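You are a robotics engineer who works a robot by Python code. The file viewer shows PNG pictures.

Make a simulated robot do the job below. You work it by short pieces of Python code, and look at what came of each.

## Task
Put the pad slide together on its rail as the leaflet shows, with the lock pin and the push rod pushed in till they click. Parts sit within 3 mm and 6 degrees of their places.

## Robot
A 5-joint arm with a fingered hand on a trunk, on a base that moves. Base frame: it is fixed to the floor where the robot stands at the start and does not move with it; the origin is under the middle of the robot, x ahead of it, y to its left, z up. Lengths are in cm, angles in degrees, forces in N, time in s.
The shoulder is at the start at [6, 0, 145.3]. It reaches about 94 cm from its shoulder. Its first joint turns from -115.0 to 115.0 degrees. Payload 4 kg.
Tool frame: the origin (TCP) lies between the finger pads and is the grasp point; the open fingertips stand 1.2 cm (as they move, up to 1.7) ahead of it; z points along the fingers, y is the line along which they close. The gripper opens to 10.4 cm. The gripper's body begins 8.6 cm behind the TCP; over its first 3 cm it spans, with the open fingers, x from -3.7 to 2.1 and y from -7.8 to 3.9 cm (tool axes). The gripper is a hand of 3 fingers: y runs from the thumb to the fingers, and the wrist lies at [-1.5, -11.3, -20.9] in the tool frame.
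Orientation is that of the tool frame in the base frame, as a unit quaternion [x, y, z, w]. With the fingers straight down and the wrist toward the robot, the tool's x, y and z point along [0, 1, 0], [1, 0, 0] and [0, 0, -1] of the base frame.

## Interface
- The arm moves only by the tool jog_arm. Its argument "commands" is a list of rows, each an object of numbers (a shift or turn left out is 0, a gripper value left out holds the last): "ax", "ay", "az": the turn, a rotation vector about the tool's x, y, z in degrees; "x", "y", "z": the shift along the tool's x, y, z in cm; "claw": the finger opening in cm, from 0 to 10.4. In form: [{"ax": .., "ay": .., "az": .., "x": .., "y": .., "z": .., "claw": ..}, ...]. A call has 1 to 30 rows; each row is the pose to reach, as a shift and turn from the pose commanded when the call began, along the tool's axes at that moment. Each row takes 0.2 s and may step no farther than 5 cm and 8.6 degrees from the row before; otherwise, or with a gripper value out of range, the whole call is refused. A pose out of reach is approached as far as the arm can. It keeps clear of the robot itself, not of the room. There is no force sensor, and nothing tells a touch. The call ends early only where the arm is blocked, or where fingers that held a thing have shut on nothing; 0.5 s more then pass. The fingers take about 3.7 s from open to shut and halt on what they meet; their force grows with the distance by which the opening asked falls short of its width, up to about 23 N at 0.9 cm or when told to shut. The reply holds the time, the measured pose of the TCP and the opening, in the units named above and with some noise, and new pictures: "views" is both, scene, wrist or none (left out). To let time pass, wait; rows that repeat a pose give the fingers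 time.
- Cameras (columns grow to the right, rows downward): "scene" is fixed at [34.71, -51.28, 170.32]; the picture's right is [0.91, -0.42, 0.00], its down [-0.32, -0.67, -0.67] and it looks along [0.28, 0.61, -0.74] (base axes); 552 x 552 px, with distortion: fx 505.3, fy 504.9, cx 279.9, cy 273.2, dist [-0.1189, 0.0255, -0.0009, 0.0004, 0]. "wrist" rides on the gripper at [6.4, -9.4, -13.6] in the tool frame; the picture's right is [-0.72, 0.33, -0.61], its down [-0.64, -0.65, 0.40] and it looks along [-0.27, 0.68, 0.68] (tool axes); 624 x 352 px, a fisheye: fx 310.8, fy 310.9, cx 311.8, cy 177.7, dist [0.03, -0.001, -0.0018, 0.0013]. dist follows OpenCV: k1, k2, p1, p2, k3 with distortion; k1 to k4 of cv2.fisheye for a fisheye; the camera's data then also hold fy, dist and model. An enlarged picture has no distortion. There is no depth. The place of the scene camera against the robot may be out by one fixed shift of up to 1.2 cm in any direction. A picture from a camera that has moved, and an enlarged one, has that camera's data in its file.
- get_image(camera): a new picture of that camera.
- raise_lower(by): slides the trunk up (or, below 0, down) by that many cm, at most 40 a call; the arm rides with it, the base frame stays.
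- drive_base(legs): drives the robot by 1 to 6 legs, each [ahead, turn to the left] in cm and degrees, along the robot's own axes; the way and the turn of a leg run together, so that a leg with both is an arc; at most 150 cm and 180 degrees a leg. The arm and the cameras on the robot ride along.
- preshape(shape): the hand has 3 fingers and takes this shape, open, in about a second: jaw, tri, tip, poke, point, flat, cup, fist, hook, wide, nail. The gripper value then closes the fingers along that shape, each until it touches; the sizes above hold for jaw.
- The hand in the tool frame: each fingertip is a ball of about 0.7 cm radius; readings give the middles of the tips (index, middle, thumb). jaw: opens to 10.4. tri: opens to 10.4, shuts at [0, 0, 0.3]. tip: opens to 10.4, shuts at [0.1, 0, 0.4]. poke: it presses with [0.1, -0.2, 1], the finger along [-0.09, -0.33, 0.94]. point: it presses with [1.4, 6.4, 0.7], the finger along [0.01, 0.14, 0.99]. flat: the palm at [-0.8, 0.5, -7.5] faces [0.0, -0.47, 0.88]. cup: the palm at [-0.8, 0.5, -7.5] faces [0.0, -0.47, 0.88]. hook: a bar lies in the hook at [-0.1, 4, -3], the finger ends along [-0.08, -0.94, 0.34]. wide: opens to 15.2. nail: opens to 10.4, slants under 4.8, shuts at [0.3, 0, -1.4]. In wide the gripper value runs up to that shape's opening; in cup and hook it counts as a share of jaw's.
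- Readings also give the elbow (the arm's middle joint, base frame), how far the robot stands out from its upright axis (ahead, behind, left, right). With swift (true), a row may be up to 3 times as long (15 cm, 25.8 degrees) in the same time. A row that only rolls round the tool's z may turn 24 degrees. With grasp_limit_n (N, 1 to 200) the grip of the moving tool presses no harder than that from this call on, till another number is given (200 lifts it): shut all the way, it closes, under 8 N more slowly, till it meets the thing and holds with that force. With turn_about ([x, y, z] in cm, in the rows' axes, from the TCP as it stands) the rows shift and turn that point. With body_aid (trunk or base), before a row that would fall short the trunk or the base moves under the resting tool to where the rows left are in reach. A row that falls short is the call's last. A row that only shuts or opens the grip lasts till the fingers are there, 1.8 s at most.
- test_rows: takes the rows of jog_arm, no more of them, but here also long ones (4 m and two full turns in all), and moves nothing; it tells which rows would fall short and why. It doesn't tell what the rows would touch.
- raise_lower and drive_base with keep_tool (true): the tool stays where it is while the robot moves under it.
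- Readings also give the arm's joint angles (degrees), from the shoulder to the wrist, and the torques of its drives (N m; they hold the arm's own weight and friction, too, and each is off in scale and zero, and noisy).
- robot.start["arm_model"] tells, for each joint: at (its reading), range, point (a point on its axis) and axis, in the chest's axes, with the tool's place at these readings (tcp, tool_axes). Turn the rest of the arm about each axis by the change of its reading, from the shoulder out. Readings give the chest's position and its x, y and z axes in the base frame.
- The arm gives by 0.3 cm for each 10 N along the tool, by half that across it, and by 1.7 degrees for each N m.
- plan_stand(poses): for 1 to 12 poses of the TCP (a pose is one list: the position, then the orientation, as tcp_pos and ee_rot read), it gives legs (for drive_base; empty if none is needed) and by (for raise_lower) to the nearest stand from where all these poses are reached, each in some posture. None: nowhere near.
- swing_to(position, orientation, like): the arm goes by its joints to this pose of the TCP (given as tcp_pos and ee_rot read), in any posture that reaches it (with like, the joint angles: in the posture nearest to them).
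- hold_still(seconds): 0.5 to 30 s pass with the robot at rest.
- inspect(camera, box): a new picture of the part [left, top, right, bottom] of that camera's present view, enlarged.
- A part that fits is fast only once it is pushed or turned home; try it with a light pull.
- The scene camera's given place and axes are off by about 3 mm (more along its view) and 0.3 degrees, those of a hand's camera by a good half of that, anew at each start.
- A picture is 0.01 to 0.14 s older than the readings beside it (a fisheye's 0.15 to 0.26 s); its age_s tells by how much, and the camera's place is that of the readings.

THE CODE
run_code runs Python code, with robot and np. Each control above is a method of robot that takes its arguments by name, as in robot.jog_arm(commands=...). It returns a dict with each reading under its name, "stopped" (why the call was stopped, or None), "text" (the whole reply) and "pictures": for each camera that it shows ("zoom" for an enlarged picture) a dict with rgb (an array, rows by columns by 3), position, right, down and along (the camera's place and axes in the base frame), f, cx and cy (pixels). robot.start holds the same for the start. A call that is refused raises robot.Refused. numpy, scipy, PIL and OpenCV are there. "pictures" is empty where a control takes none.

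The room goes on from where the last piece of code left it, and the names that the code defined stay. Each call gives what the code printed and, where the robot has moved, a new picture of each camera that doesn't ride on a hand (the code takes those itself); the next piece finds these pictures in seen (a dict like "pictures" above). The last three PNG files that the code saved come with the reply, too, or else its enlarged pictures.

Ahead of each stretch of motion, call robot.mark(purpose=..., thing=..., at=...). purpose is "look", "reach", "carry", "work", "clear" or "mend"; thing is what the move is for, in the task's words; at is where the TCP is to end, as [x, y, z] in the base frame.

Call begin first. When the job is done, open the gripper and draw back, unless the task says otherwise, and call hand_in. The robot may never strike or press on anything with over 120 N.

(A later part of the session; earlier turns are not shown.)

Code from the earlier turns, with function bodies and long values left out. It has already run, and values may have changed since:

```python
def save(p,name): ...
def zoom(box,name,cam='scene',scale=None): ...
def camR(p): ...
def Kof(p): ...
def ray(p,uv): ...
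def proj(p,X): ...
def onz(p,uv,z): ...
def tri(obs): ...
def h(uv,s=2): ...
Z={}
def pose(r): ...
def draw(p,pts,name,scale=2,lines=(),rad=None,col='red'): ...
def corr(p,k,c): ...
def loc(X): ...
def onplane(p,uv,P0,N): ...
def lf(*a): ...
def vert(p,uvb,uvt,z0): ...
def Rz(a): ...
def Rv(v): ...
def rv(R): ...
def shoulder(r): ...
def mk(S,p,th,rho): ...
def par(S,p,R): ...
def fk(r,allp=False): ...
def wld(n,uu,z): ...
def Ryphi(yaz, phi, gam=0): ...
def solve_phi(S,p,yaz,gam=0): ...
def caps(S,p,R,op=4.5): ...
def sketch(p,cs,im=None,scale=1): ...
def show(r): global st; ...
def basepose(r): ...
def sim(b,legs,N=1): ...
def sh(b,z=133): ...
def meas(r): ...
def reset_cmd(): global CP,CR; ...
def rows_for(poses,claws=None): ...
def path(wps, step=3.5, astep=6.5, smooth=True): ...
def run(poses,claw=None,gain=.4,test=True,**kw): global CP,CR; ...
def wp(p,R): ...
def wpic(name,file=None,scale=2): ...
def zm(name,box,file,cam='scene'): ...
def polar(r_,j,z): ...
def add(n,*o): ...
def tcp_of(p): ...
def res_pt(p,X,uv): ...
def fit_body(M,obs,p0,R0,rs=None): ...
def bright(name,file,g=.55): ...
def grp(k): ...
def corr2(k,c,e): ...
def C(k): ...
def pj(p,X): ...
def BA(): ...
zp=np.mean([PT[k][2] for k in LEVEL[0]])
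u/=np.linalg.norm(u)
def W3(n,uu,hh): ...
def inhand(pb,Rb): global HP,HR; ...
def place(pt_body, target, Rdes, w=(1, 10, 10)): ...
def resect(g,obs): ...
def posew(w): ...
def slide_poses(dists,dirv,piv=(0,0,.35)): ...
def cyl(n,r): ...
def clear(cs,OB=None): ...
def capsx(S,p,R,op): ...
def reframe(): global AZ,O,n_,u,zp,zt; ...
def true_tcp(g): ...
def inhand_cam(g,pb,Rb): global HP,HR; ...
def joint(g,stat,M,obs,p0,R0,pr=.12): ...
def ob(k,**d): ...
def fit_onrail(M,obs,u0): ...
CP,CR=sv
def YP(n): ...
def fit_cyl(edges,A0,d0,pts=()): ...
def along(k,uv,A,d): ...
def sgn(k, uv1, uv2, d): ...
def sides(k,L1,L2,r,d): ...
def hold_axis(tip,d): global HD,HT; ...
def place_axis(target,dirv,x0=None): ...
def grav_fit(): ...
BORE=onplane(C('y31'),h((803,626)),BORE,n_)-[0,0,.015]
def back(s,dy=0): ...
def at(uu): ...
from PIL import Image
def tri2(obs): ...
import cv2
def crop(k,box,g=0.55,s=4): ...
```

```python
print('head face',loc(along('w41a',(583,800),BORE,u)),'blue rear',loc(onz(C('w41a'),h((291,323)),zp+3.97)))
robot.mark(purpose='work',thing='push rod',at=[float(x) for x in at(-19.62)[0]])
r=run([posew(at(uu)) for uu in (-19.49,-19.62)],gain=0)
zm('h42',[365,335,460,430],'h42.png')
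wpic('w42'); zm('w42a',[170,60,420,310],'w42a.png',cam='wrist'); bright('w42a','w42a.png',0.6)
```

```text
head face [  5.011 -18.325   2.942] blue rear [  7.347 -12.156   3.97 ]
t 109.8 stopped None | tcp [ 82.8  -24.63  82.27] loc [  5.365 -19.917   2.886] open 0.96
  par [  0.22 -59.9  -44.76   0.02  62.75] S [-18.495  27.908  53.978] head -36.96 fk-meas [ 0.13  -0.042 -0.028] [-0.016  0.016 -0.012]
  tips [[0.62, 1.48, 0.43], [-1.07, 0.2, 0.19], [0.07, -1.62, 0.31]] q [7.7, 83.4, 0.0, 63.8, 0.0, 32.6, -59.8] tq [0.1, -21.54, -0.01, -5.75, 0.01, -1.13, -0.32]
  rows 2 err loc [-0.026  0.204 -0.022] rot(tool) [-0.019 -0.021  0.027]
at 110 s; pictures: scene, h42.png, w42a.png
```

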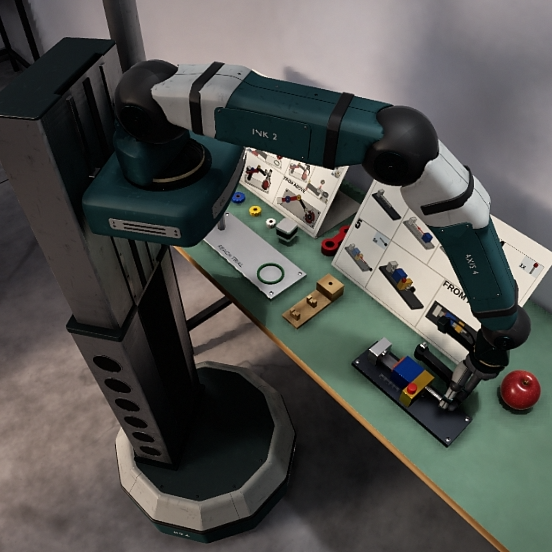

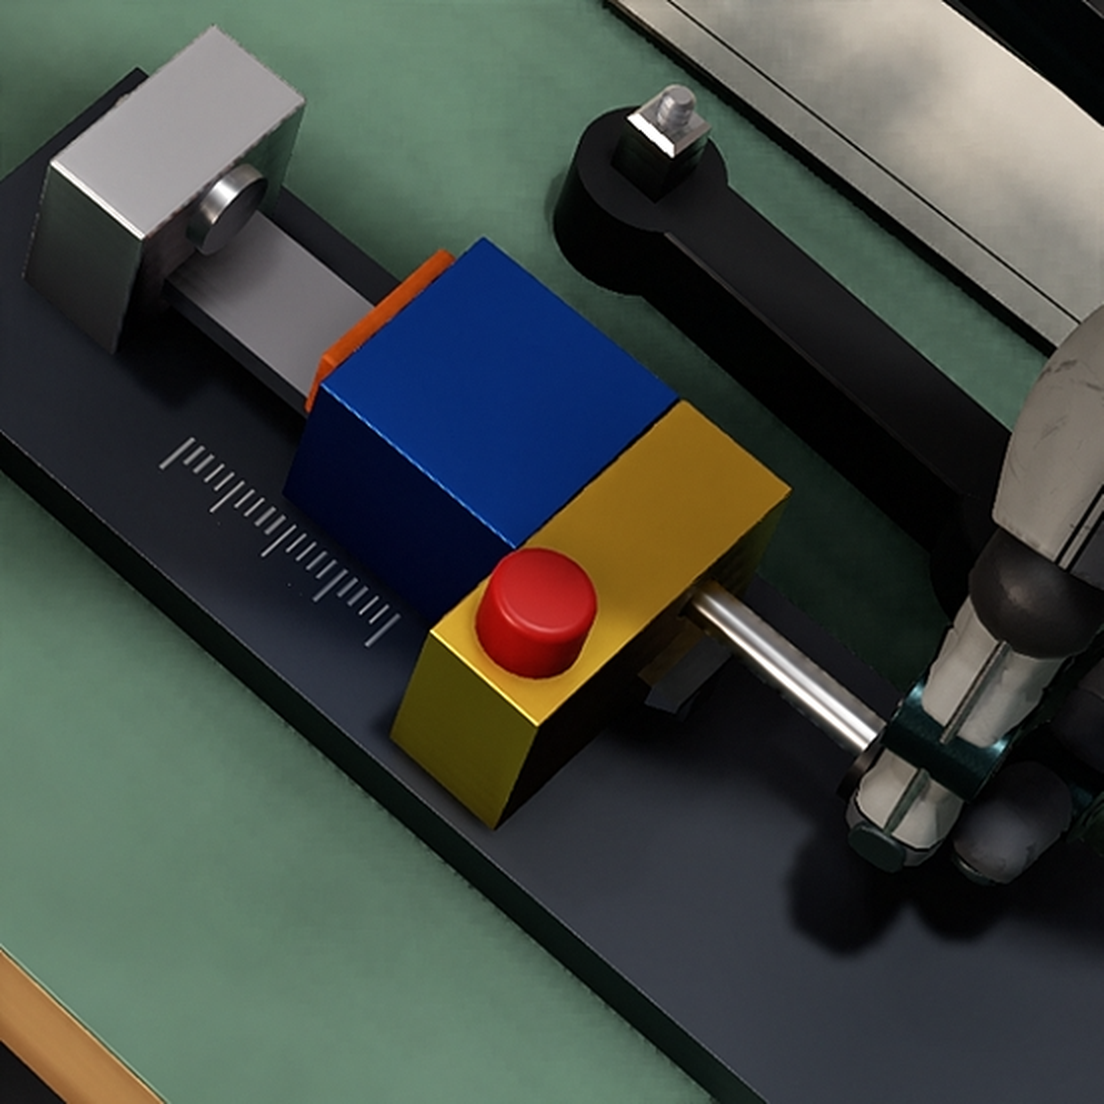

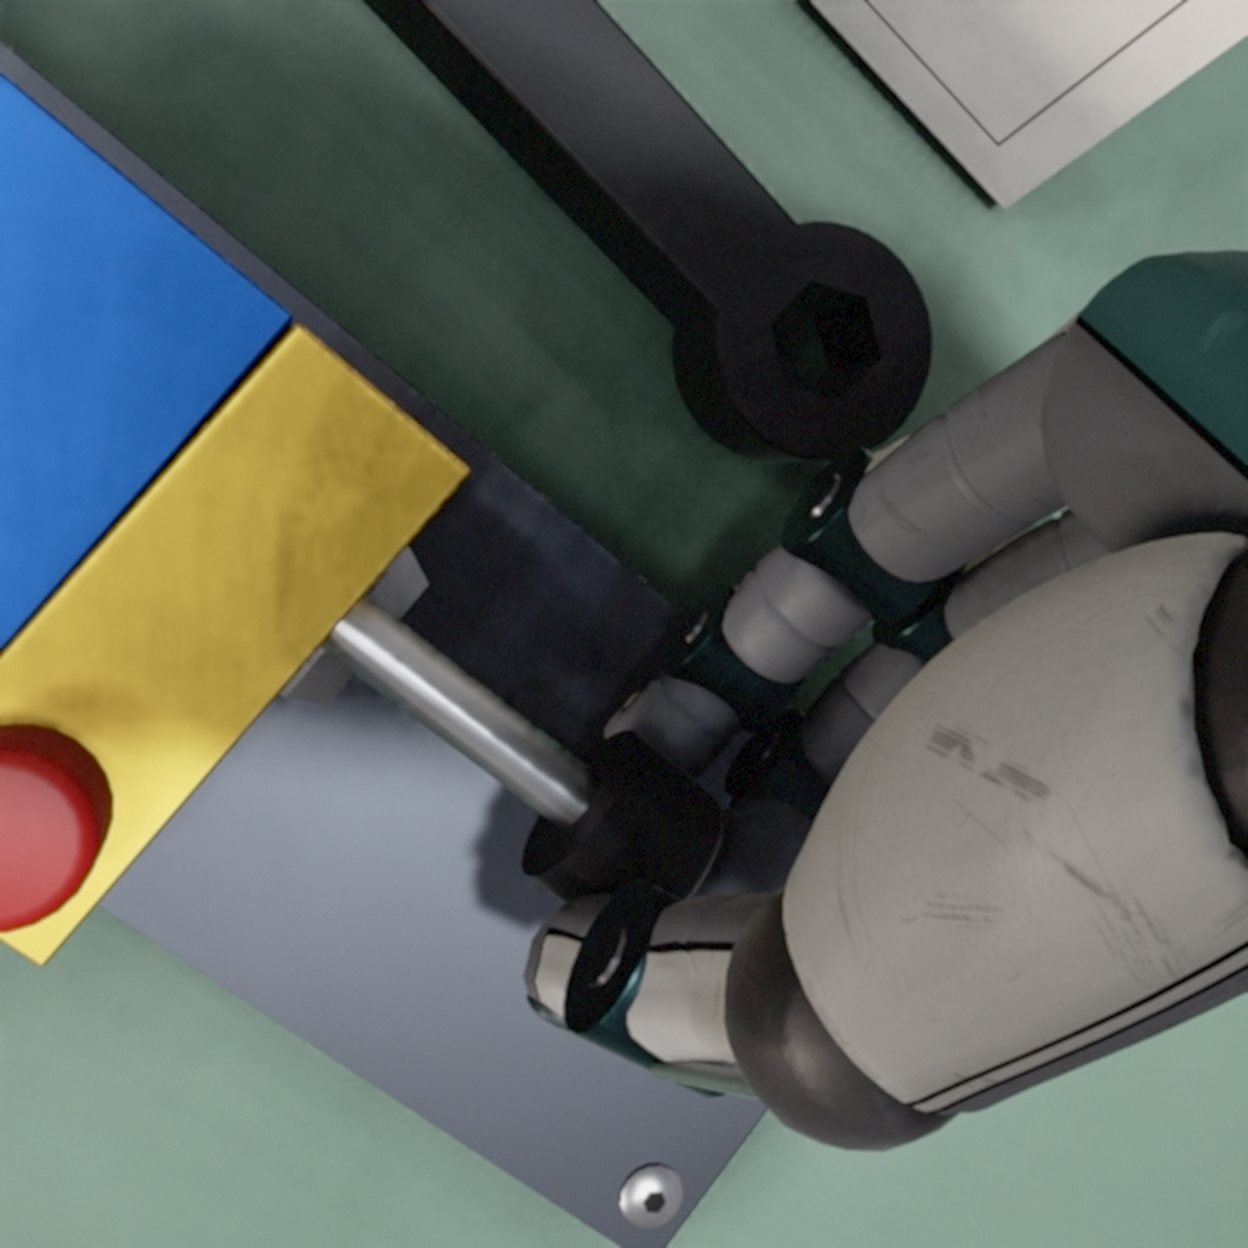

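```python
print('head face',loc(along('w42a',(575,798),BORE,u)),'blue rear',loc(onz(C('w42a'),h((292,317)),zp+3.97)))
for uv in [(430,630),(683,400),(791,491),(538,724)]:
    print('yellow',loc(onz(C('h42'),h(uv),zp+3.97)))
for uv in [(321,384),(484,237),(679,398),(514,549)]:
    print('blue',loc(onz(C('h42'),h(uv),zp+3.97)))
print('pin',loc(onz(C('h42'),h((546,594)),zp+5.47)),loc(onz(C('h37'),h((544,592)),zp+5.47)))
# leaflet top view by homography on plate corners / stop
src=np.float32([[205,171],[1043,783],[861,1032],[47,412]])
zm('plate42',[340,330,480,470],'plate42.png')
```

```text
head face [  5.011 -18.432   2.942] blue rear [  7.319 -12.357   3.97 ]
yellow [  0.433 -12.281   3.97 ]
yellow [  7.285 -12.355   3.97 ]
yellow [  7.222 -14.714   3.97 ]
yellow [  0.41  -14.604   3.97 ]
blue [ 2.781 -7.94   3.97 ]
blue [ 7.326 -7.914  3.97 ]
blue [  7.265 -12.284   3.97 ]
blue [  2.732 -12.249   3.97 ]
pin [  1.561 -13.489   5.47 ] [  1.566 -13.444   5.47 ]
at 110 s; pictures: plate42.png
```

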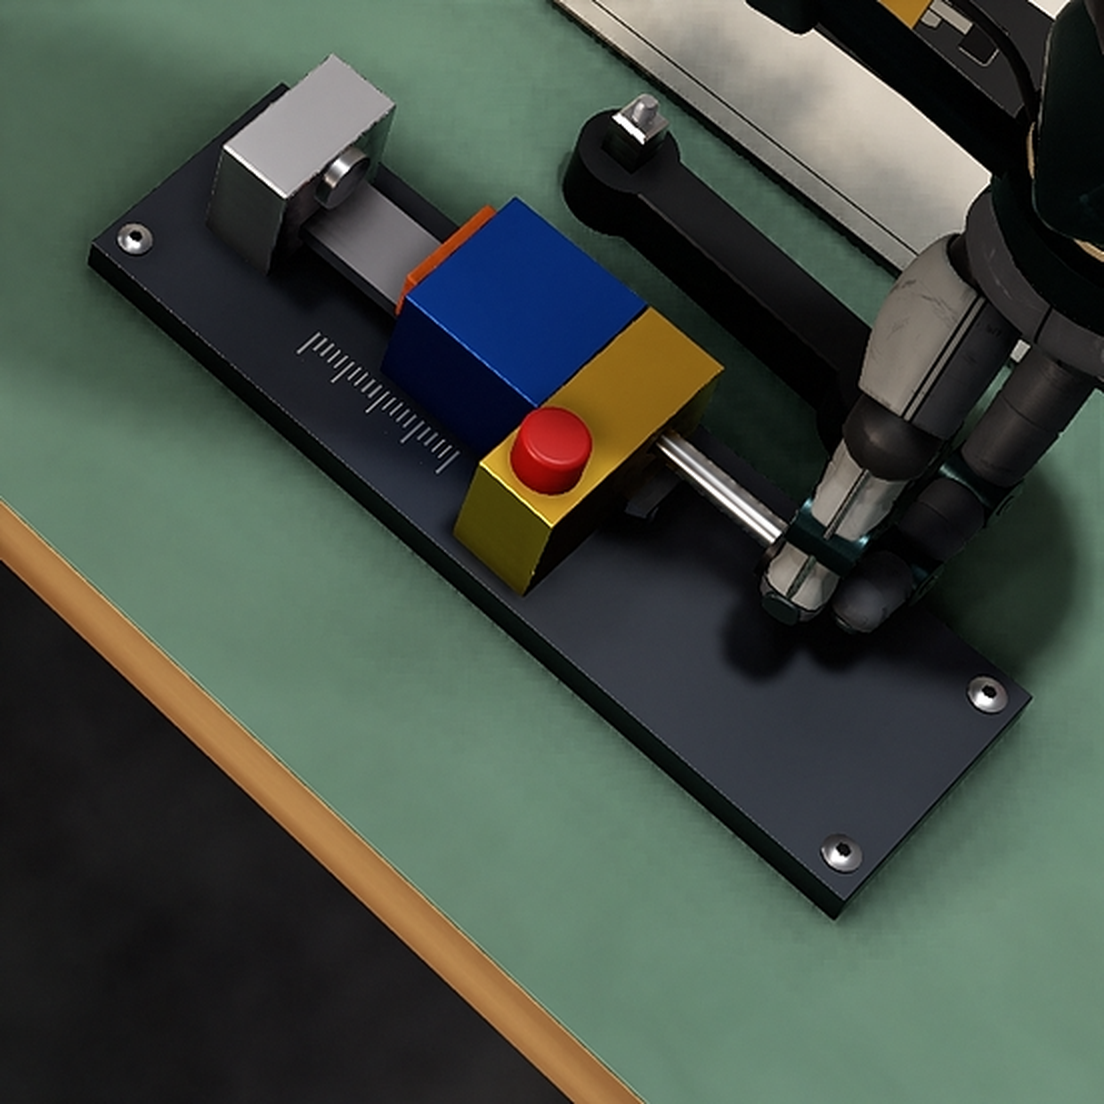

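```python
cs=[loc(onz(C('plate42'),h(uv),zp)) for uv in [(283,82),(1033,697),(842,901),(91,243)]]
print(np.array(cs))
Hm=cv2.getPerspectiveTransform(src,np.float32([c[:2] for c in cs]))
def L(uv): return cv2.perspectiveTransform(np.float32([[uv]]),Hm)[0,0].round(2)
for nm,pts in dict(stop=[(244,233),(314,285),(223,423),(153,373)],blue=[(392,343),(535,446),(442,586),(299,481)],yellow=[(587,485),(666,543),(521,753),(443,694)],pin=[(507,689)],head=[(720,636),(669,706)],scale=[(270,512),(425,625)]).items():
    print(nm,[tuple(L(p)) for p in pts])
print('real scale',loc(onz(C('h42'),h((162,468)),zp)),loc(onz(C('h42'),h((367,645)),zp)))
```

```text
[[  7.991   0.056   0.   ]
 [  7.975 -24.822   0.   ]
 [ -0.028 -24.768   0.   ]
 [ -0.035   0.029   0.   ]]
stop [(np.float32(7.25), np.float32(-1.66)), (np.float32(7.23), np.float32(-3.87)), (np.float32(2.69), np.float32(-3.9)), (np.float32(2.63), np.float32(-1.7))]
blue [(np.float32(7.21), np.float32(-6.31)), (np.float32(7.25), np.float32(-10.64)), (np.float32(2.72), np.float32(-10.7)), (np.float32(2.67), np.float32(-6.31))]
yellow [(np.float32(7.23), np.float32(-12.21)), (np.float32(7.23), np.float32(-14.56)), (np.float32(0.4), np.float32(-14.57)), (np.float32(0.39), np.float32(-12.21))]
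pin [(np.float32(1.55), np.float32(-13.42))]
head [(np.float32(6.09), np.float32(-16.85)), (np.float32(3.79), np.float32(-16.81))]
scale [(np.float32(1.51), np.float32(-6.14)), (np.float32(1.6), np.float32(-10.9))]
real scale [ 1.633 -6.042 -0.   ] [  1.635 -10.81   -0.   ]
at 110 s; pictures: none, as the robot has not moved
```

```python
robot.mark(purpose='work',thing='pad slide',at=[float(x) for x in at(-17.78)[0]])
r=run([posew(at(uu)) for uu in (-19.3,-18.8,-18.3,-17.95,-17.78)],gain=0)
zm('h43',[365,335,460,430],'h43.png')
wpic('w43'); zm('w43a',[170,60,420,310],'w43a.png',cam='wrist'); bright('w43a','w43a.png',0.6)
```

```text
t 111.3 stopped None | tcp [ 82.48 -23.07  82.3 ] loc [  5.495 -18.329   2.916] open 0.87
  par [  0.38 -58.76 -43.73  -0.11  61.43] S [-18.515  27.808  53.974] head -36.98 fk-meas [-0.001 -0.004 -0.085] [ 0.099 -0.098 -0.022]
  tips [[0.7, 1.6, 0.37], [-1.1, 0.12, 0.11], [-0.02, -1.51, 0.3]] q [6.8, 81.4, 0.0, 68.9, 0.0, 29.3, -58.8] tq [-1.66, -18.5, 0.05, -2.24, 0.03, 0.64, -0.12]
  rows 5 err loc [ 0.07  -0.027 -0.01 ] rot(tool) [-0.103 -0.056  0.208]
at 111 s; pictures: scene, h43.png, w43a.png
```

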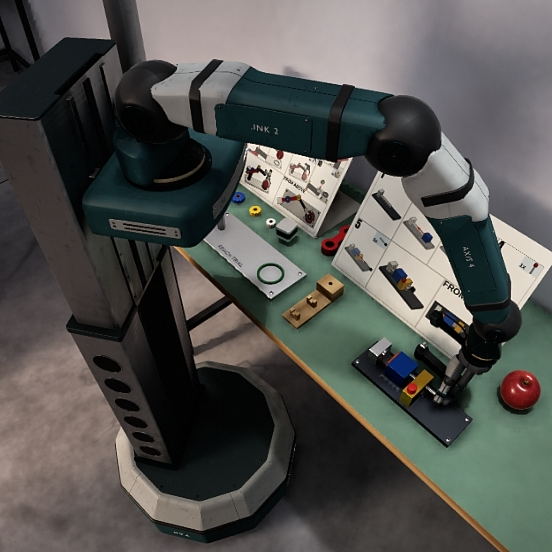

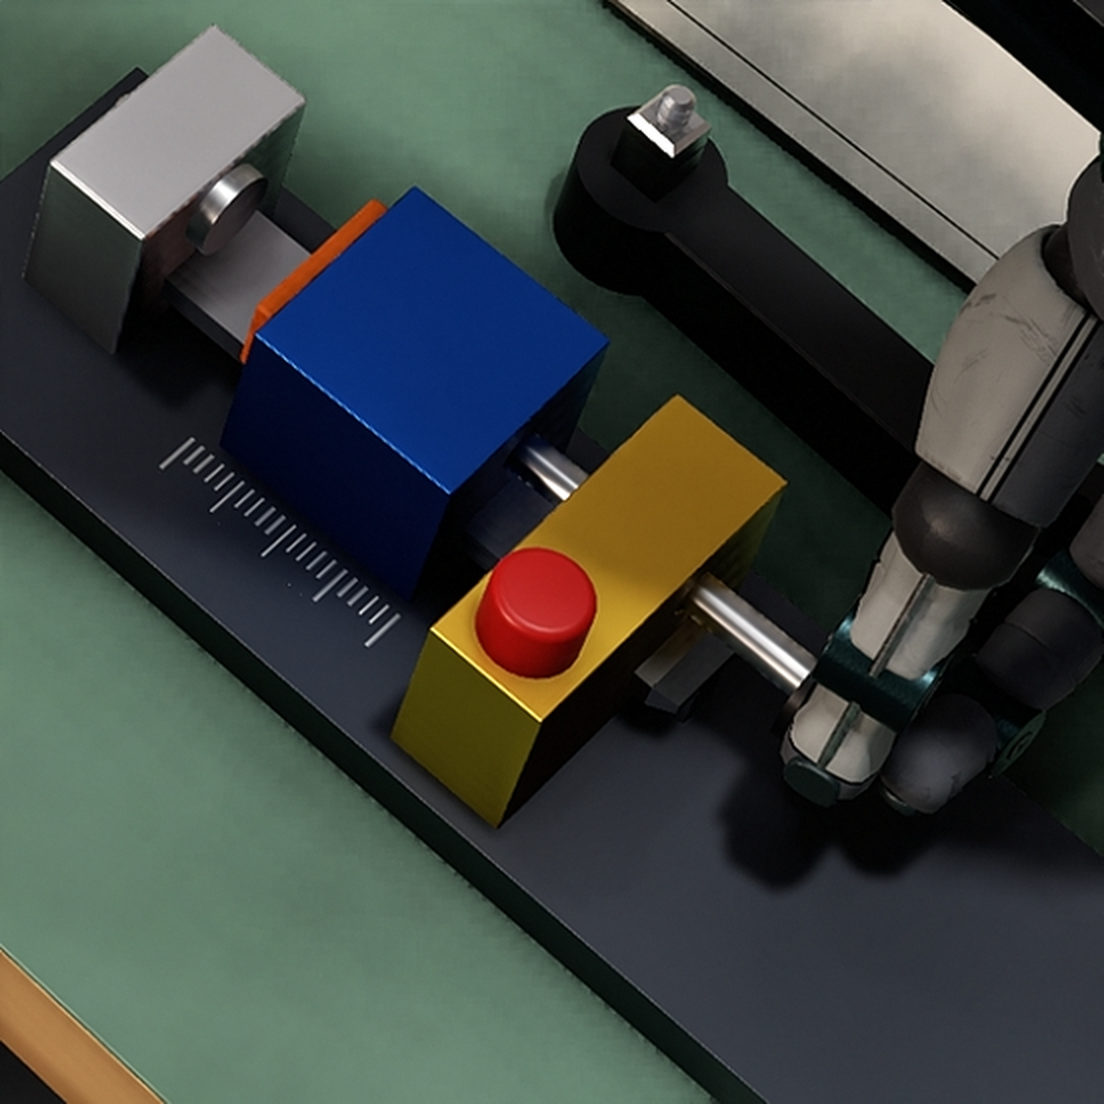

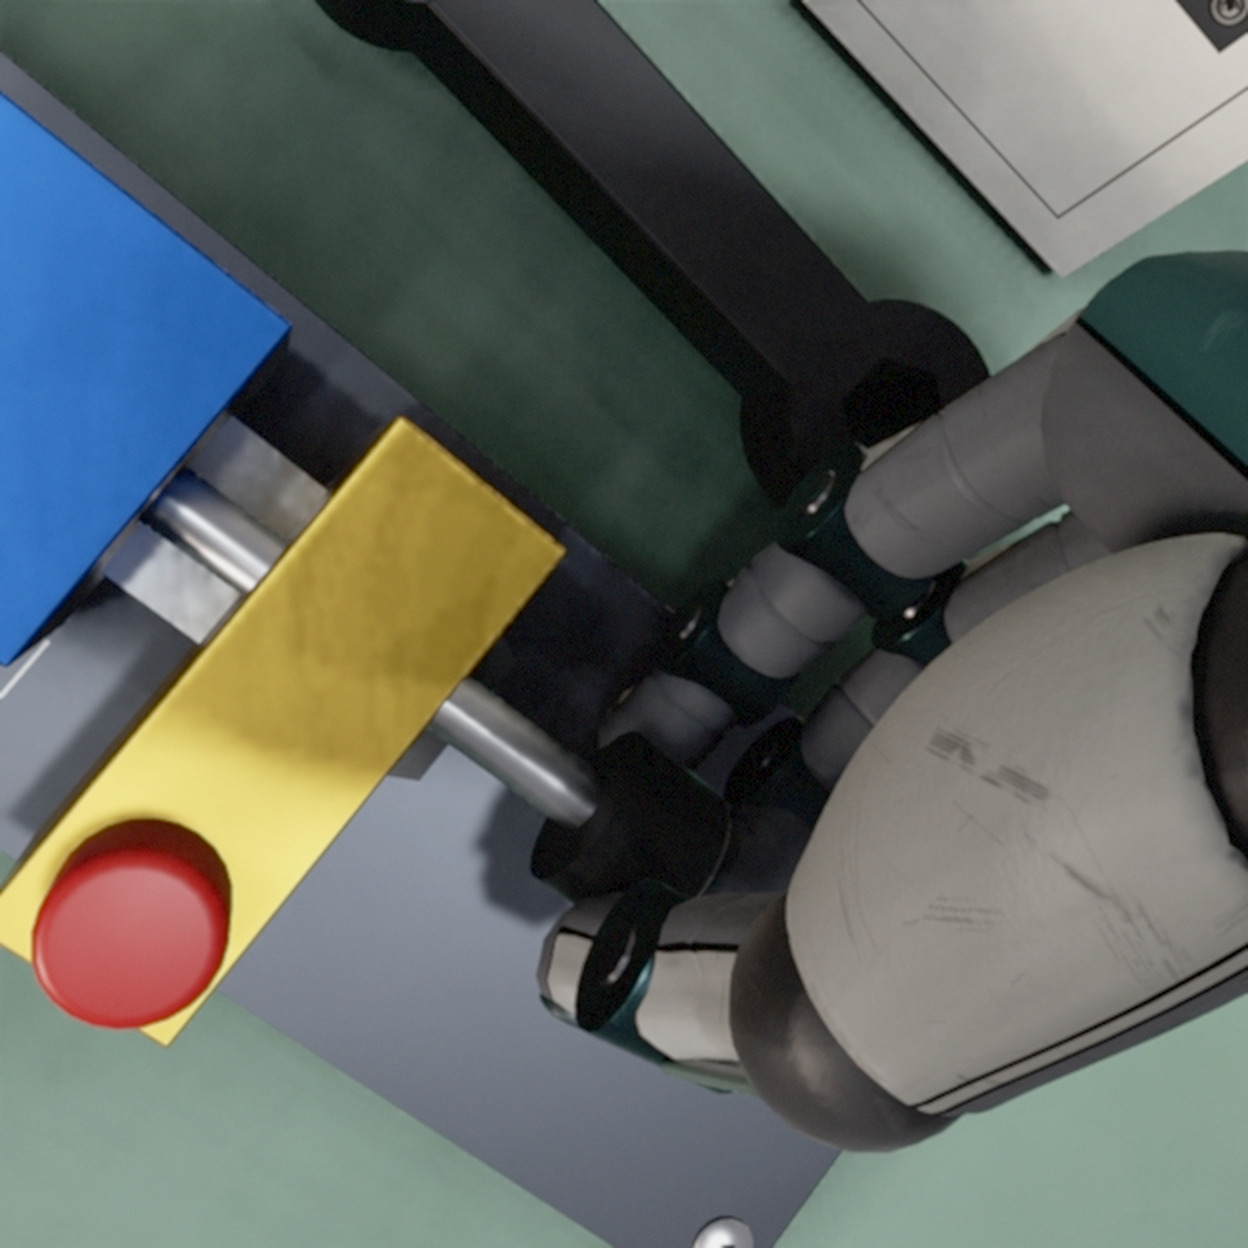

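```python
for uv in [(256,335),(414,186),(609,343),(450,493)]:
    print('blue',loc(onz(C('h43'),h(uv),zp+3.97)))
for uv in [(431,629),(679,394),(788,483),(541,721)]:
    print('yellow',loc(onz(C('h43'),h(uv),zp+3.97)))
print('head face',loc(along('w43a',(583,802),BORE,u)),'blue rear',loc(onz(C('w43a'),h((291,327)),zp+3.97)),loc(onz(C('w43a'),h((8,667)),zp+3.97)))
P,R=meas(r)
print('axes loc',[ (loc(P+R[:,i])-loc(P)).round(2) for i in range(3)])
for o in (3.3,4.0,5.0,6.0):
    print(o,[loc(P+R@np.array(t)).round(2) for t in ([.6,.7+o/2,.4],[-1.1,.7+o/2,.4],[0,-.8-o/2,.3])])
print(robot.start['tcp_pos'],robot.start['ee_rot'],r['trunk travel left (down, up)'])
```

```text
blue [ 2.694 -6.533  3.97 ]
blue [ 7.235 -6.39   3.97 ]
blue [  7.241 -10.773   3.97 ]
blue [  2.768 -10.825   3.97 ]
yellow [  0.461 -12.281   3.97 ]
yellow [  7.33  -12.234   3.97 ]
yellow [  7.312 -14.584   3.97 ]
yellow [  0.492 -14.603   3.97 ]
head face [  5.011 -17.082   2.942] blue rear [  7.355 -10.89    3.97 ] [  2.805 -10.985   3.97 ]
axes loc [array([ 0.02,  1.  , -0.01]), array([ 0.8 , -0.02, -0.6 ]), array([-0.6 ,  0.01, -0.8 ])]
3.3 [array([  7.15, -17.78,   1.13]), array([  7.11, -19.48,   1.14]), array([  3.35, -18.28,   4.09])]
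4.0 [array([  7.43, -17.78,   0.92]), array([  7.39, -19.48,   0.93]), array([  3.07, -18.27,   4.3 ])]
5.0 [array([  7.83, -17.79,   0.62]), array([  7.79, -19.49,   0.63]), array([  2.67, -18.26,   4.6 ])]
6.0 [array([  8.23, -17.81,   0.32]), array([  8.19, -19.5 ,   0.33]), array([  2.27, -18.25,   4.9 ])]
[27.55, 16.94, 101.89] [0.465, 0.885, 0.001, -0.002] [-84.7, 14.3]
at 111 s; pictures: none, as the robot has not moved
```

```python
robot.mark(purpose='work',thing='pad slide',at=[float(x) for x in at(-17.61)[0]])
r=run([posew(at(-17.61))],gain=0)
robot.mark(purpose='clear',thing='push rod',at=[float(x) for x in CP])
r=run([(CP.copy(),CR.copy())],claw=3.4,gain=0)
zm('h44',[365,335,460,430],'h44.png')
wpic('w44'); zm('w44a',[170,60,420,310],'w44a.png',cam='wrist'); bright('w44a','w44a.png',0.6)
```

```text
t 111.9 stopped None | tcp [ 82.33 -22.83  82.25] loc [  5.418 -18.057   2.866] open 0.9
  par [  0.25 -58.83 -43.8    0.13  61.28] S [-18.49   27.855  53.966] head -36.96 fk-meas [ 0.052  0.031 -0.045] [-0.126  0.043  0.096]
  tips [[0.6, 1.5, 0.31], [-1.15, -0.01, 0.04], [-0.02, -1.51, 0.3]] q [6.7, 81.2, 0.0, 69.5, 0.0, 29.0, -58.8] tq [-1.25, -18.1, -0.05, -2.99, 0.02, 0.42, -0.18]
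  rows 1 err loc [ 0.011  0.081 -0.048] rot(tool) [-0.049 -0.047  0.072]
t 113.2 stopped None | tcp [ 82.33 -22.82  82.25] loc [  5.421 -18.047   2.866] open 3.43
  par [  0.34 -58.89 -43.7   -0.08  61.23] S [-18.48   27.852  53.975] head -36.96 fk-meas [ 0.094 -0.014 -0.004] [ 0.091 -0.026 -0.062]
  tips [[0.58, 2.38, 0.34], [-1.13, 2.52, 0.45], [-0.01, -2.57, 0.28]] q [6.7, 81.2, 0.0, 69.4, 0.0, 29.1, -58.8] tq [-0.39, -19.57, -0.03, -3.64, 0.03, 0.09, -0.17]
  rows 1 err loc [ 0.022  0.074 -0.035] rot(tool) [-0.067 -0.086  0.071]
at 113 s; pictures: scene, h44.png, w44a.png
```

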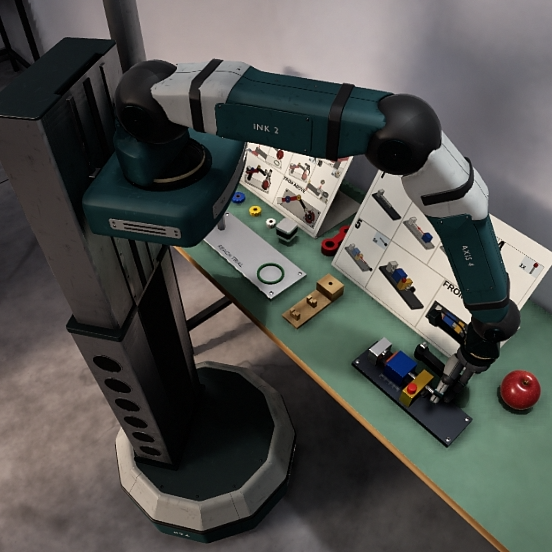

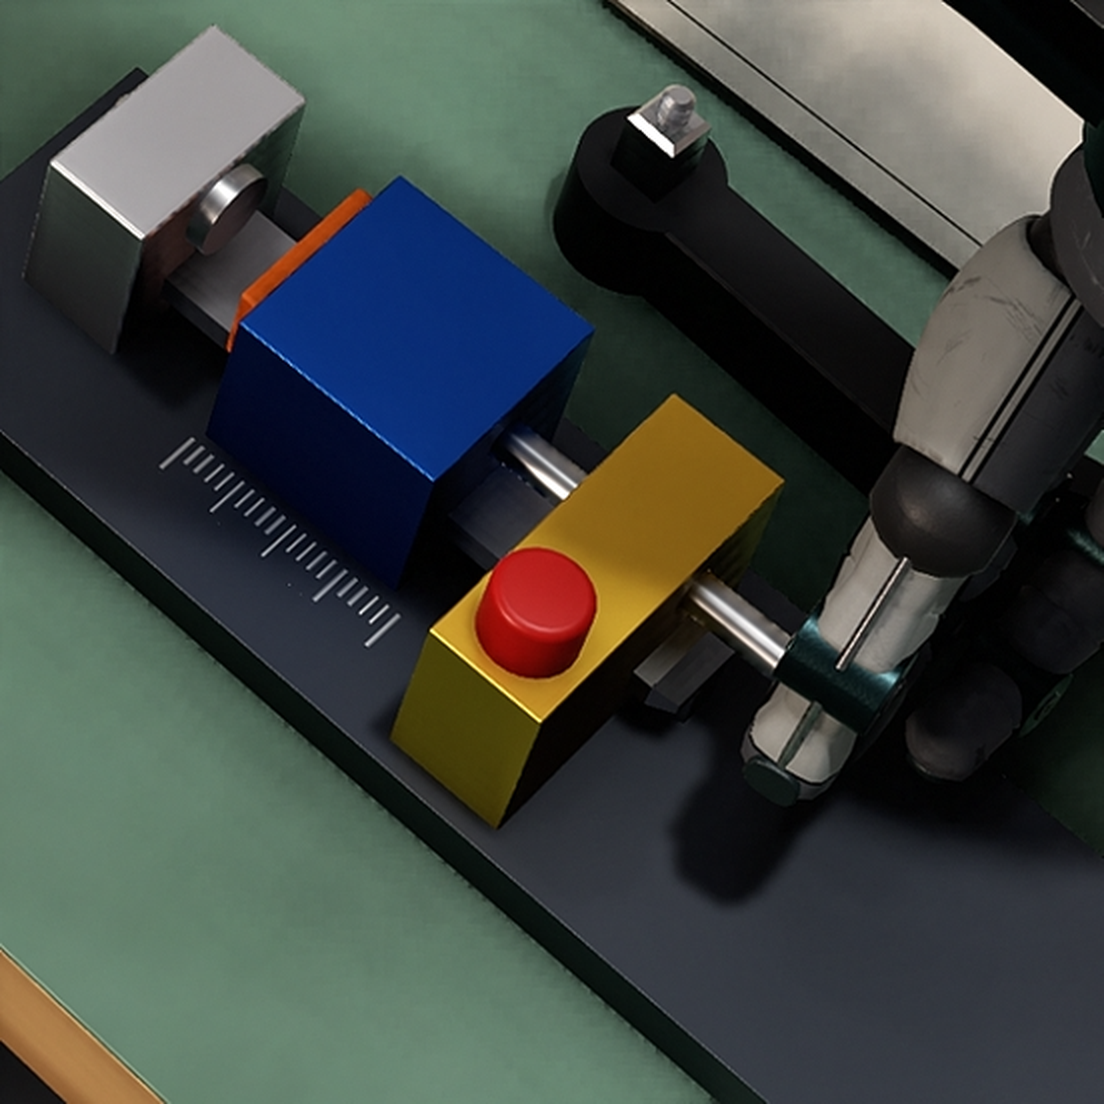

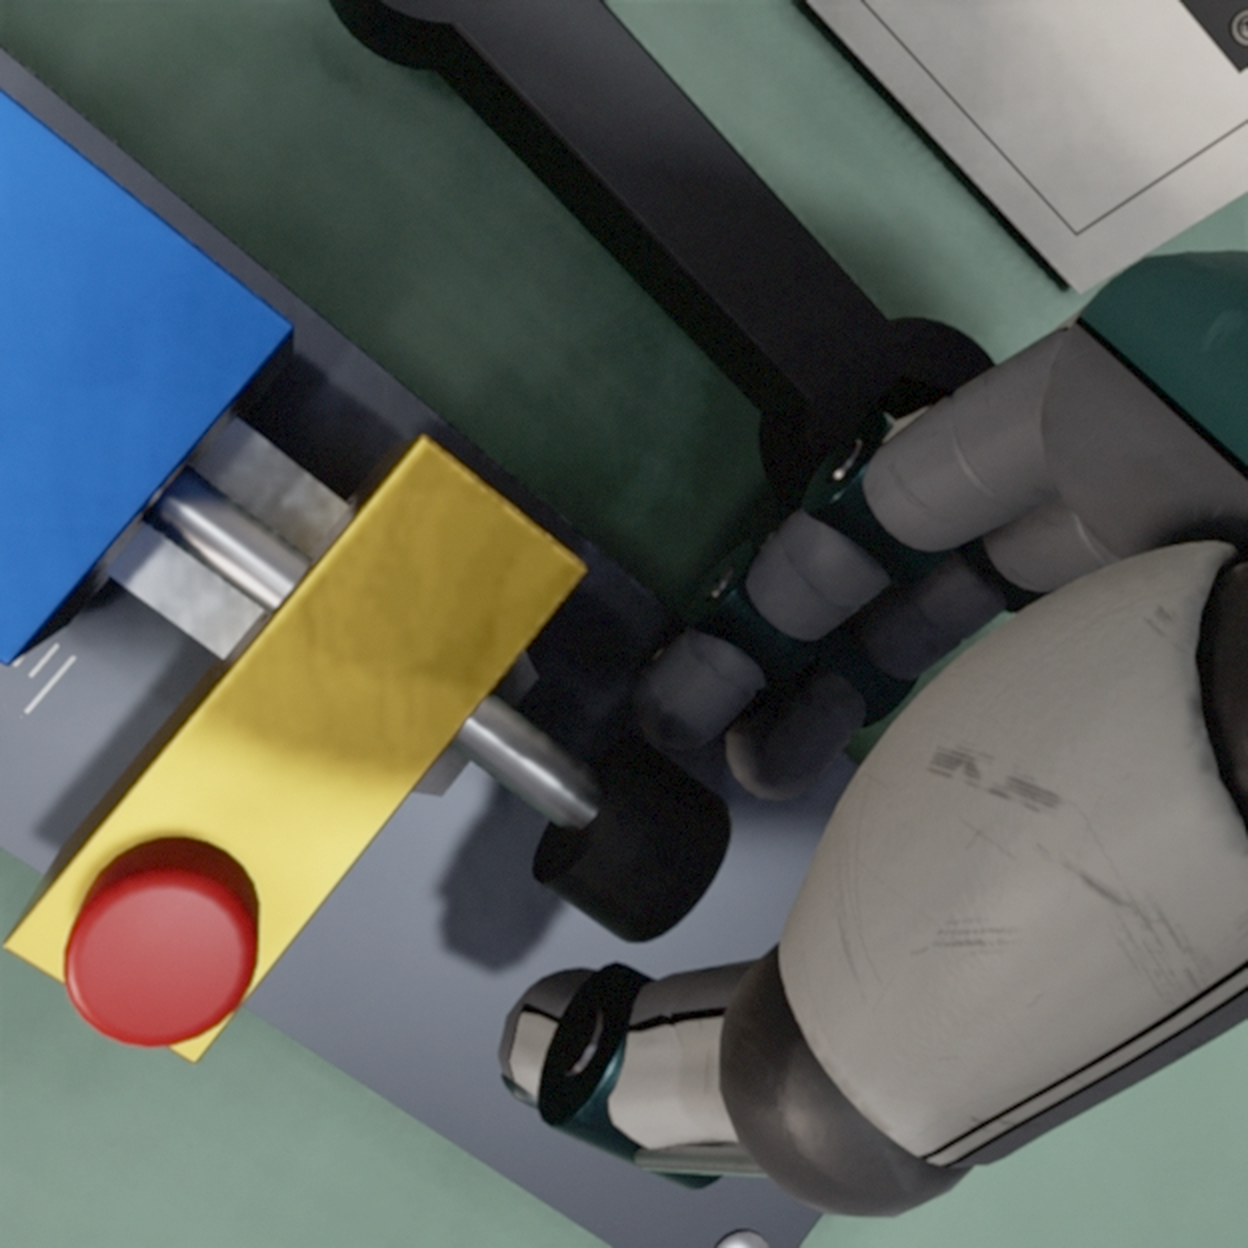

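```python
B=np.array([loc(onz(C('h44'),h(uv),zp+3.97)) for uv in [(241,323),(400,175),(595,329),(434,481)]]); print(B,B.mean(0))
Y=np.array([loc(onz(C('h44'),h(uv),zp+3.97)) for uv in [(430,630),(674,392),(784,481),(541,722)]]); print(Y,Y.mean(0))
print('wrist',[loc(onz(C('w44a'),h(uv),zp+3.97)).round(2) for uv in [(294,327),(8,666),(423,434),(588,569),(195,1062),(3,946)]],loc(along('w44a',(586,804),BORE,u)))
zm('h44b',[368,335,428,395],'h44b.png')
```

```text
[[  2.684  -6.196   3.97 ]
 [  7.23   -6.072   3.97 ]
 [  7.285 -10.43    3.97 ]
 [  2.746 -10.491   3.97 ]] [ 4.986 -8.297  3.97 ]
[[  0.433 -12.281   3.97 ]
 [  7.297 -12.151   3.97 ]
 [  7.292 -14.514   3.97 ]
 [  0.478 -14.614   3.97 ]] [  3.875 -13.39    3.97 ]
wrist [array([  7.28, -10.66,   3.97]), array([  2.71, -10.74,   3.97]), array([  7.28, -12.41,   3.97]), array([  7.29, -14.82,   3.97]), array([  0.41, -14.87,   3.97]), array([  0.37, -12.51,   3.97])] [  5.011 -16.882   2.942]
at 113 s; pictures: h44b.png
```

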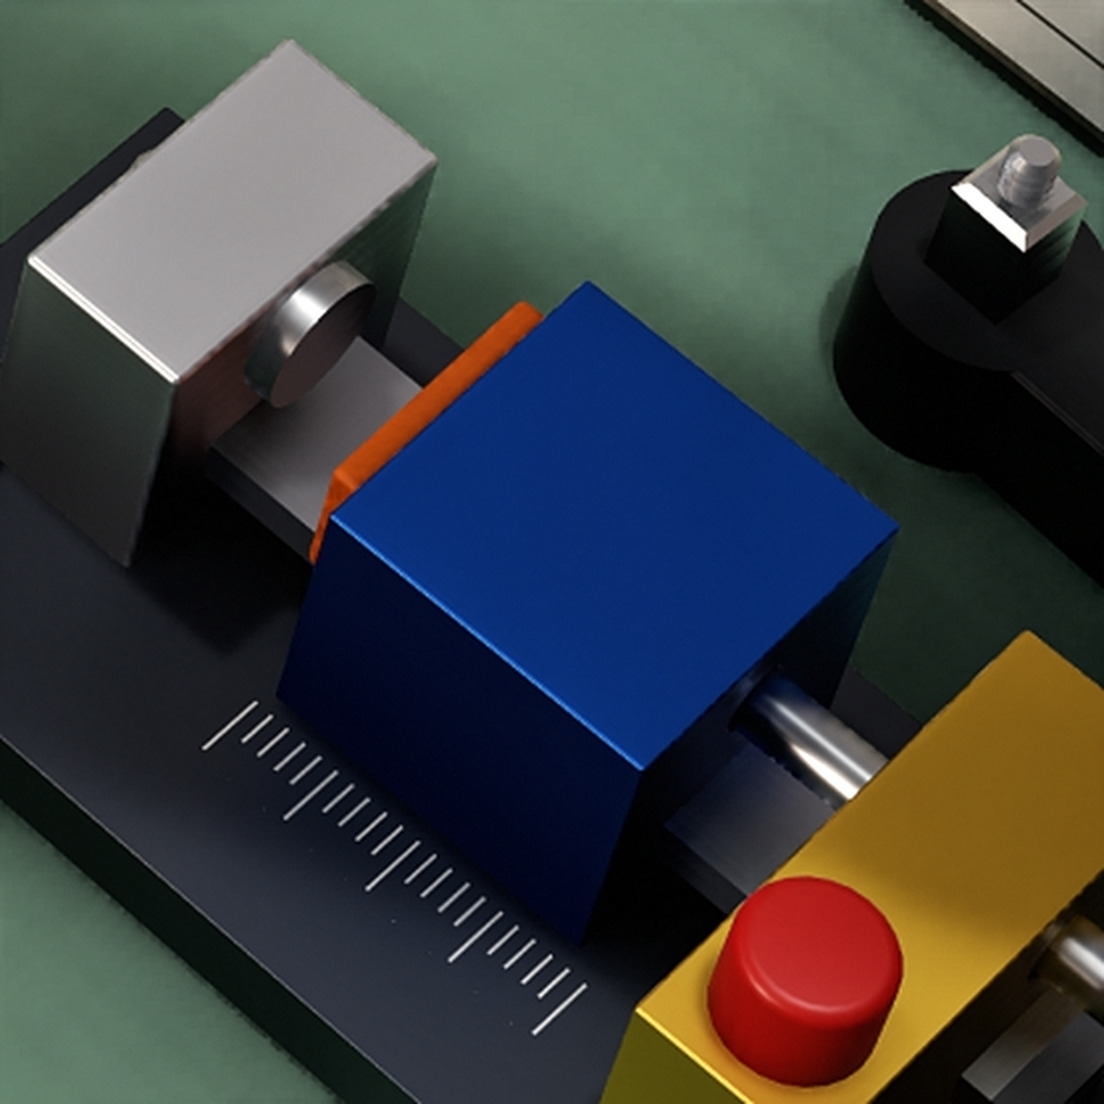

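```python
f=lambda uv,hh: loc(onz(C('h44b'),h(uv),zp+hh)).round(2)
print('scale',f((254,702),0),f((585,985),0),f((204,749),0),f((535,1033),0),'mid',f((401,855),0))
print('blue bottom',f((276,697),0.03),f((581,946),0.03))
print('blue top',f((331,515),3.97),f((588,280),3.97),f((900,527),3.97),f((641,770),3.97))
print('stop',f((174,382),3.97),f((438,160),3.97),f((129,566),0),'yellow',f((637,1008),3.97),f((1027,628),3.97))
```

```text
scale [ 2.51 -6.01  0.  ] [  2.51 -10.81   0.  ] [ 1.61 -6.03  0.  ] [  1.63 -10.83   0.  ] mid [ 2.24 -8.4   0.  ]
blue bottom [ 2.73 -6.14  0.03] [  2.84 -10.48   0.03]
blue top [ 2.69 -6.18  3.97] [ 7.23 -6.09  3.97] [  7.28 -10.45   3.97] [  2.74 -10.49   3.97]
stop [ 2.7  -3.88  3.97] [ 7.22 -3.91  3.97] [ 2.8  -3.88  0.  ] yellow [  0.45 -12.3    3.97] [  7.3  -12.17   3.97]
at 113 s; pictures: none, as the robot has not moved
```

```python
p0,th,ro=wp(CP,CR); l0=loc(CP)
pA=W3(l0[0]+1.3,l0[1],l0[2]+2.4); pB=W3(l0[0]+1.6,l0[1],l0[2]+6.5); pE=W3(4.5,-14.0,19.0)
first=[posew((p0+(pA-p0)*s,th,ro)) for s in (0.35,1.0)]
sv=(CP.copy(),CR.copy()); CP,CR=first[-1]
rest=path([(pB,th,ro),(pE,th,ro)],step=2.2); CP,CR=sv
ps=first+rest
cl=[None,None]+[None if loc(p)[2]<6.5 else 10.4 for p,_ in rest]
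for (p,_),c in zip(ps,cl): print(loc(p).round(2),c)
robot.mark(purpose='clear',thing='push rod',at=[float(x) for x in pE])
r=run(ps,claw=cl,gain=0)
zm('h45',[365,335,460,430],'h45.png')
wpic('w45','w45.png')
```

```text
[  5.88 -18.13   3.71] None
[  6.72 -18.13   5.27] None
[  6.8  -18.13   6.32] None
[  6.85 -18.     8.42] 10.4
[  6.61 -17.5   10.45] 10.4
[  6.2  -16.79  12.39] 10.4
[  5.73 -16.01  14.29] 10.4
[  5.24 -15.21  16.18] 10.4
[  4.75 -14.4   18.06] 10.4
[  4.5 -14.   19. ] 10.4
t 115.5 stopped None | tcp [ 80.33 -19.15  98.47] loc [  4.529 -13.964  19.086] open 9.85
  par [  0.36 -58.7  -42.25   0.07  51.91] S [-18.49   27.854  53.965] head -36.97 fk-meas [-0.04  -0.046 -0.139] [-0.067  0.012 -0.028]
  tips [[0.63, 5.82, 0.31], [-1.13, 5.95, 0.47], [0.0, -6.0, 0.18]] q [5.3, 53.4, 0.0, 96.2, 0.0, 30.0, -58.7] tq [-0.42, -16.53, 0.06, -3.93, 0.03, 0.14, -0.13]
  rows 10 err loc [0.014 0.026 0.014] rot(tool) [-0.103 -0.008  0.271]
at 116 s; pictures: scene, h45.png, w45.png
```

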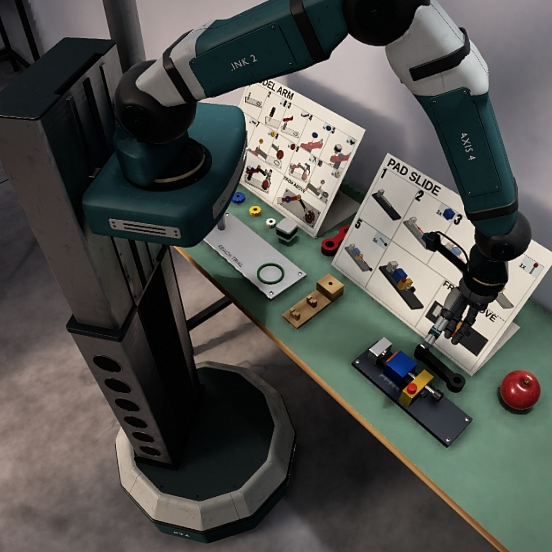

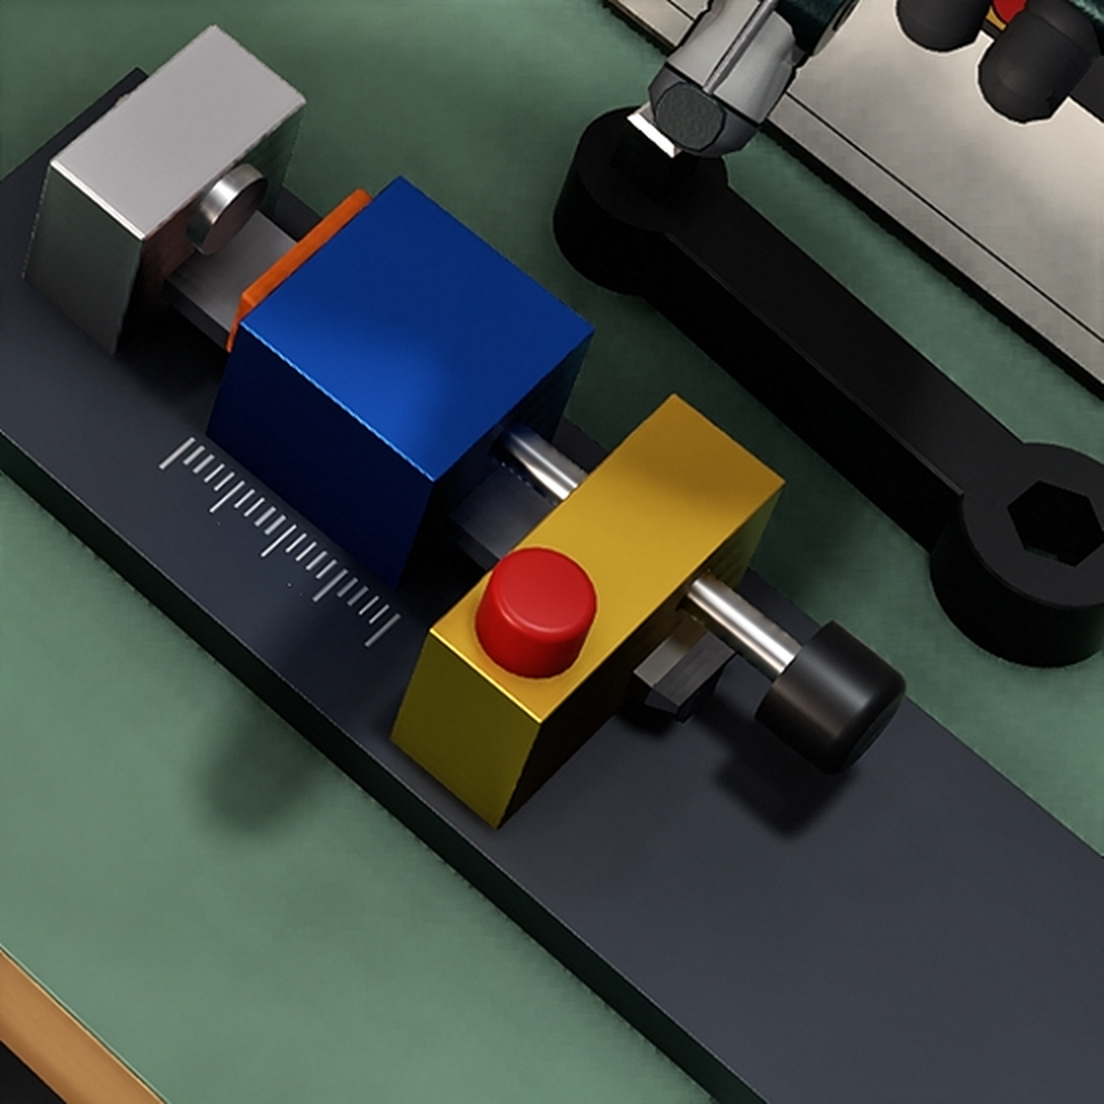

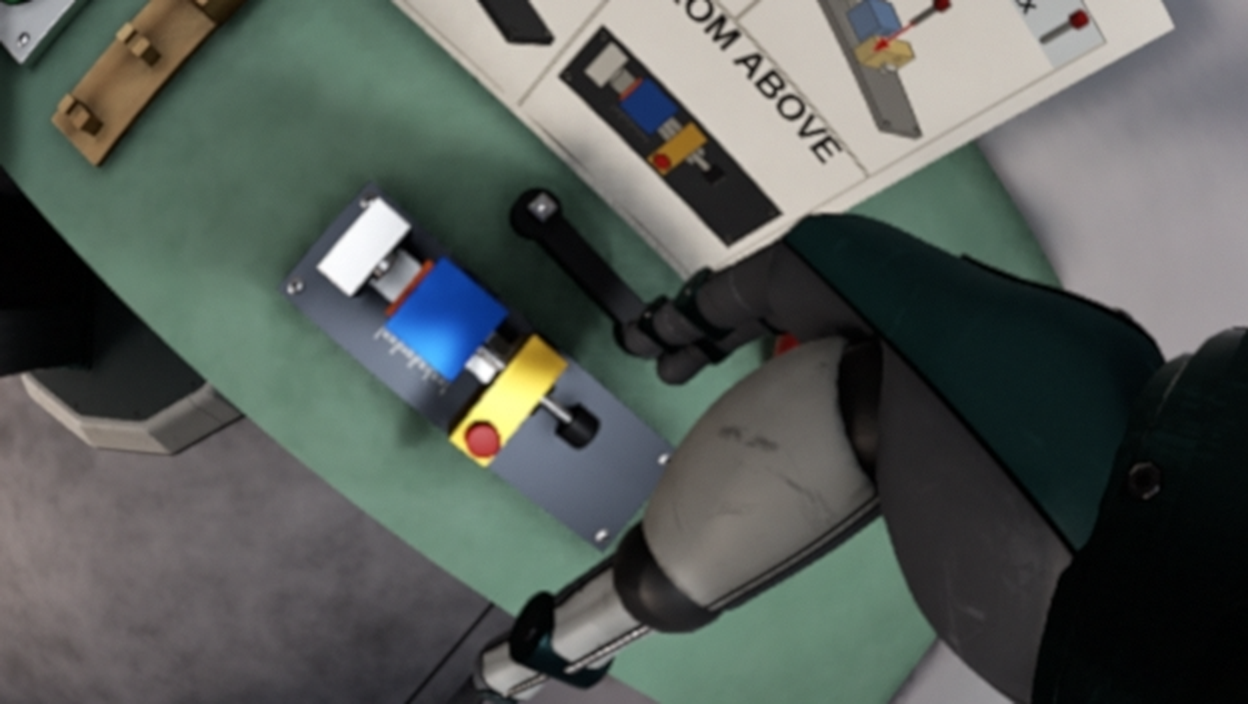

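```python
print('head face (scene)',loc(along('h45',((757+833)/2,(718+622)/2),BORE,u)),loc(onz(C('h45'),h(((757+833)/2,(718+622)/2)),BORE[2])))
zm('w45a',[135,80,345,290],'w45a.png',cam='wrist')
a=robot.start['pictures']['scene']['rgb'][170:470,190:552]; b=robot.get_image(camera='scene')['pictures']['scene']['rgb'][170:470,190:552]
Image.fromarray(np.hstack([a,b])).resize((1448,600),Image.LANCZOS).save('se.png')
```

```text
head face (scene) [  5.011 -16.676   2.942] [  5.101 -16.669   2.942]
at 116 s; pictures: w45a.png, se.png
```

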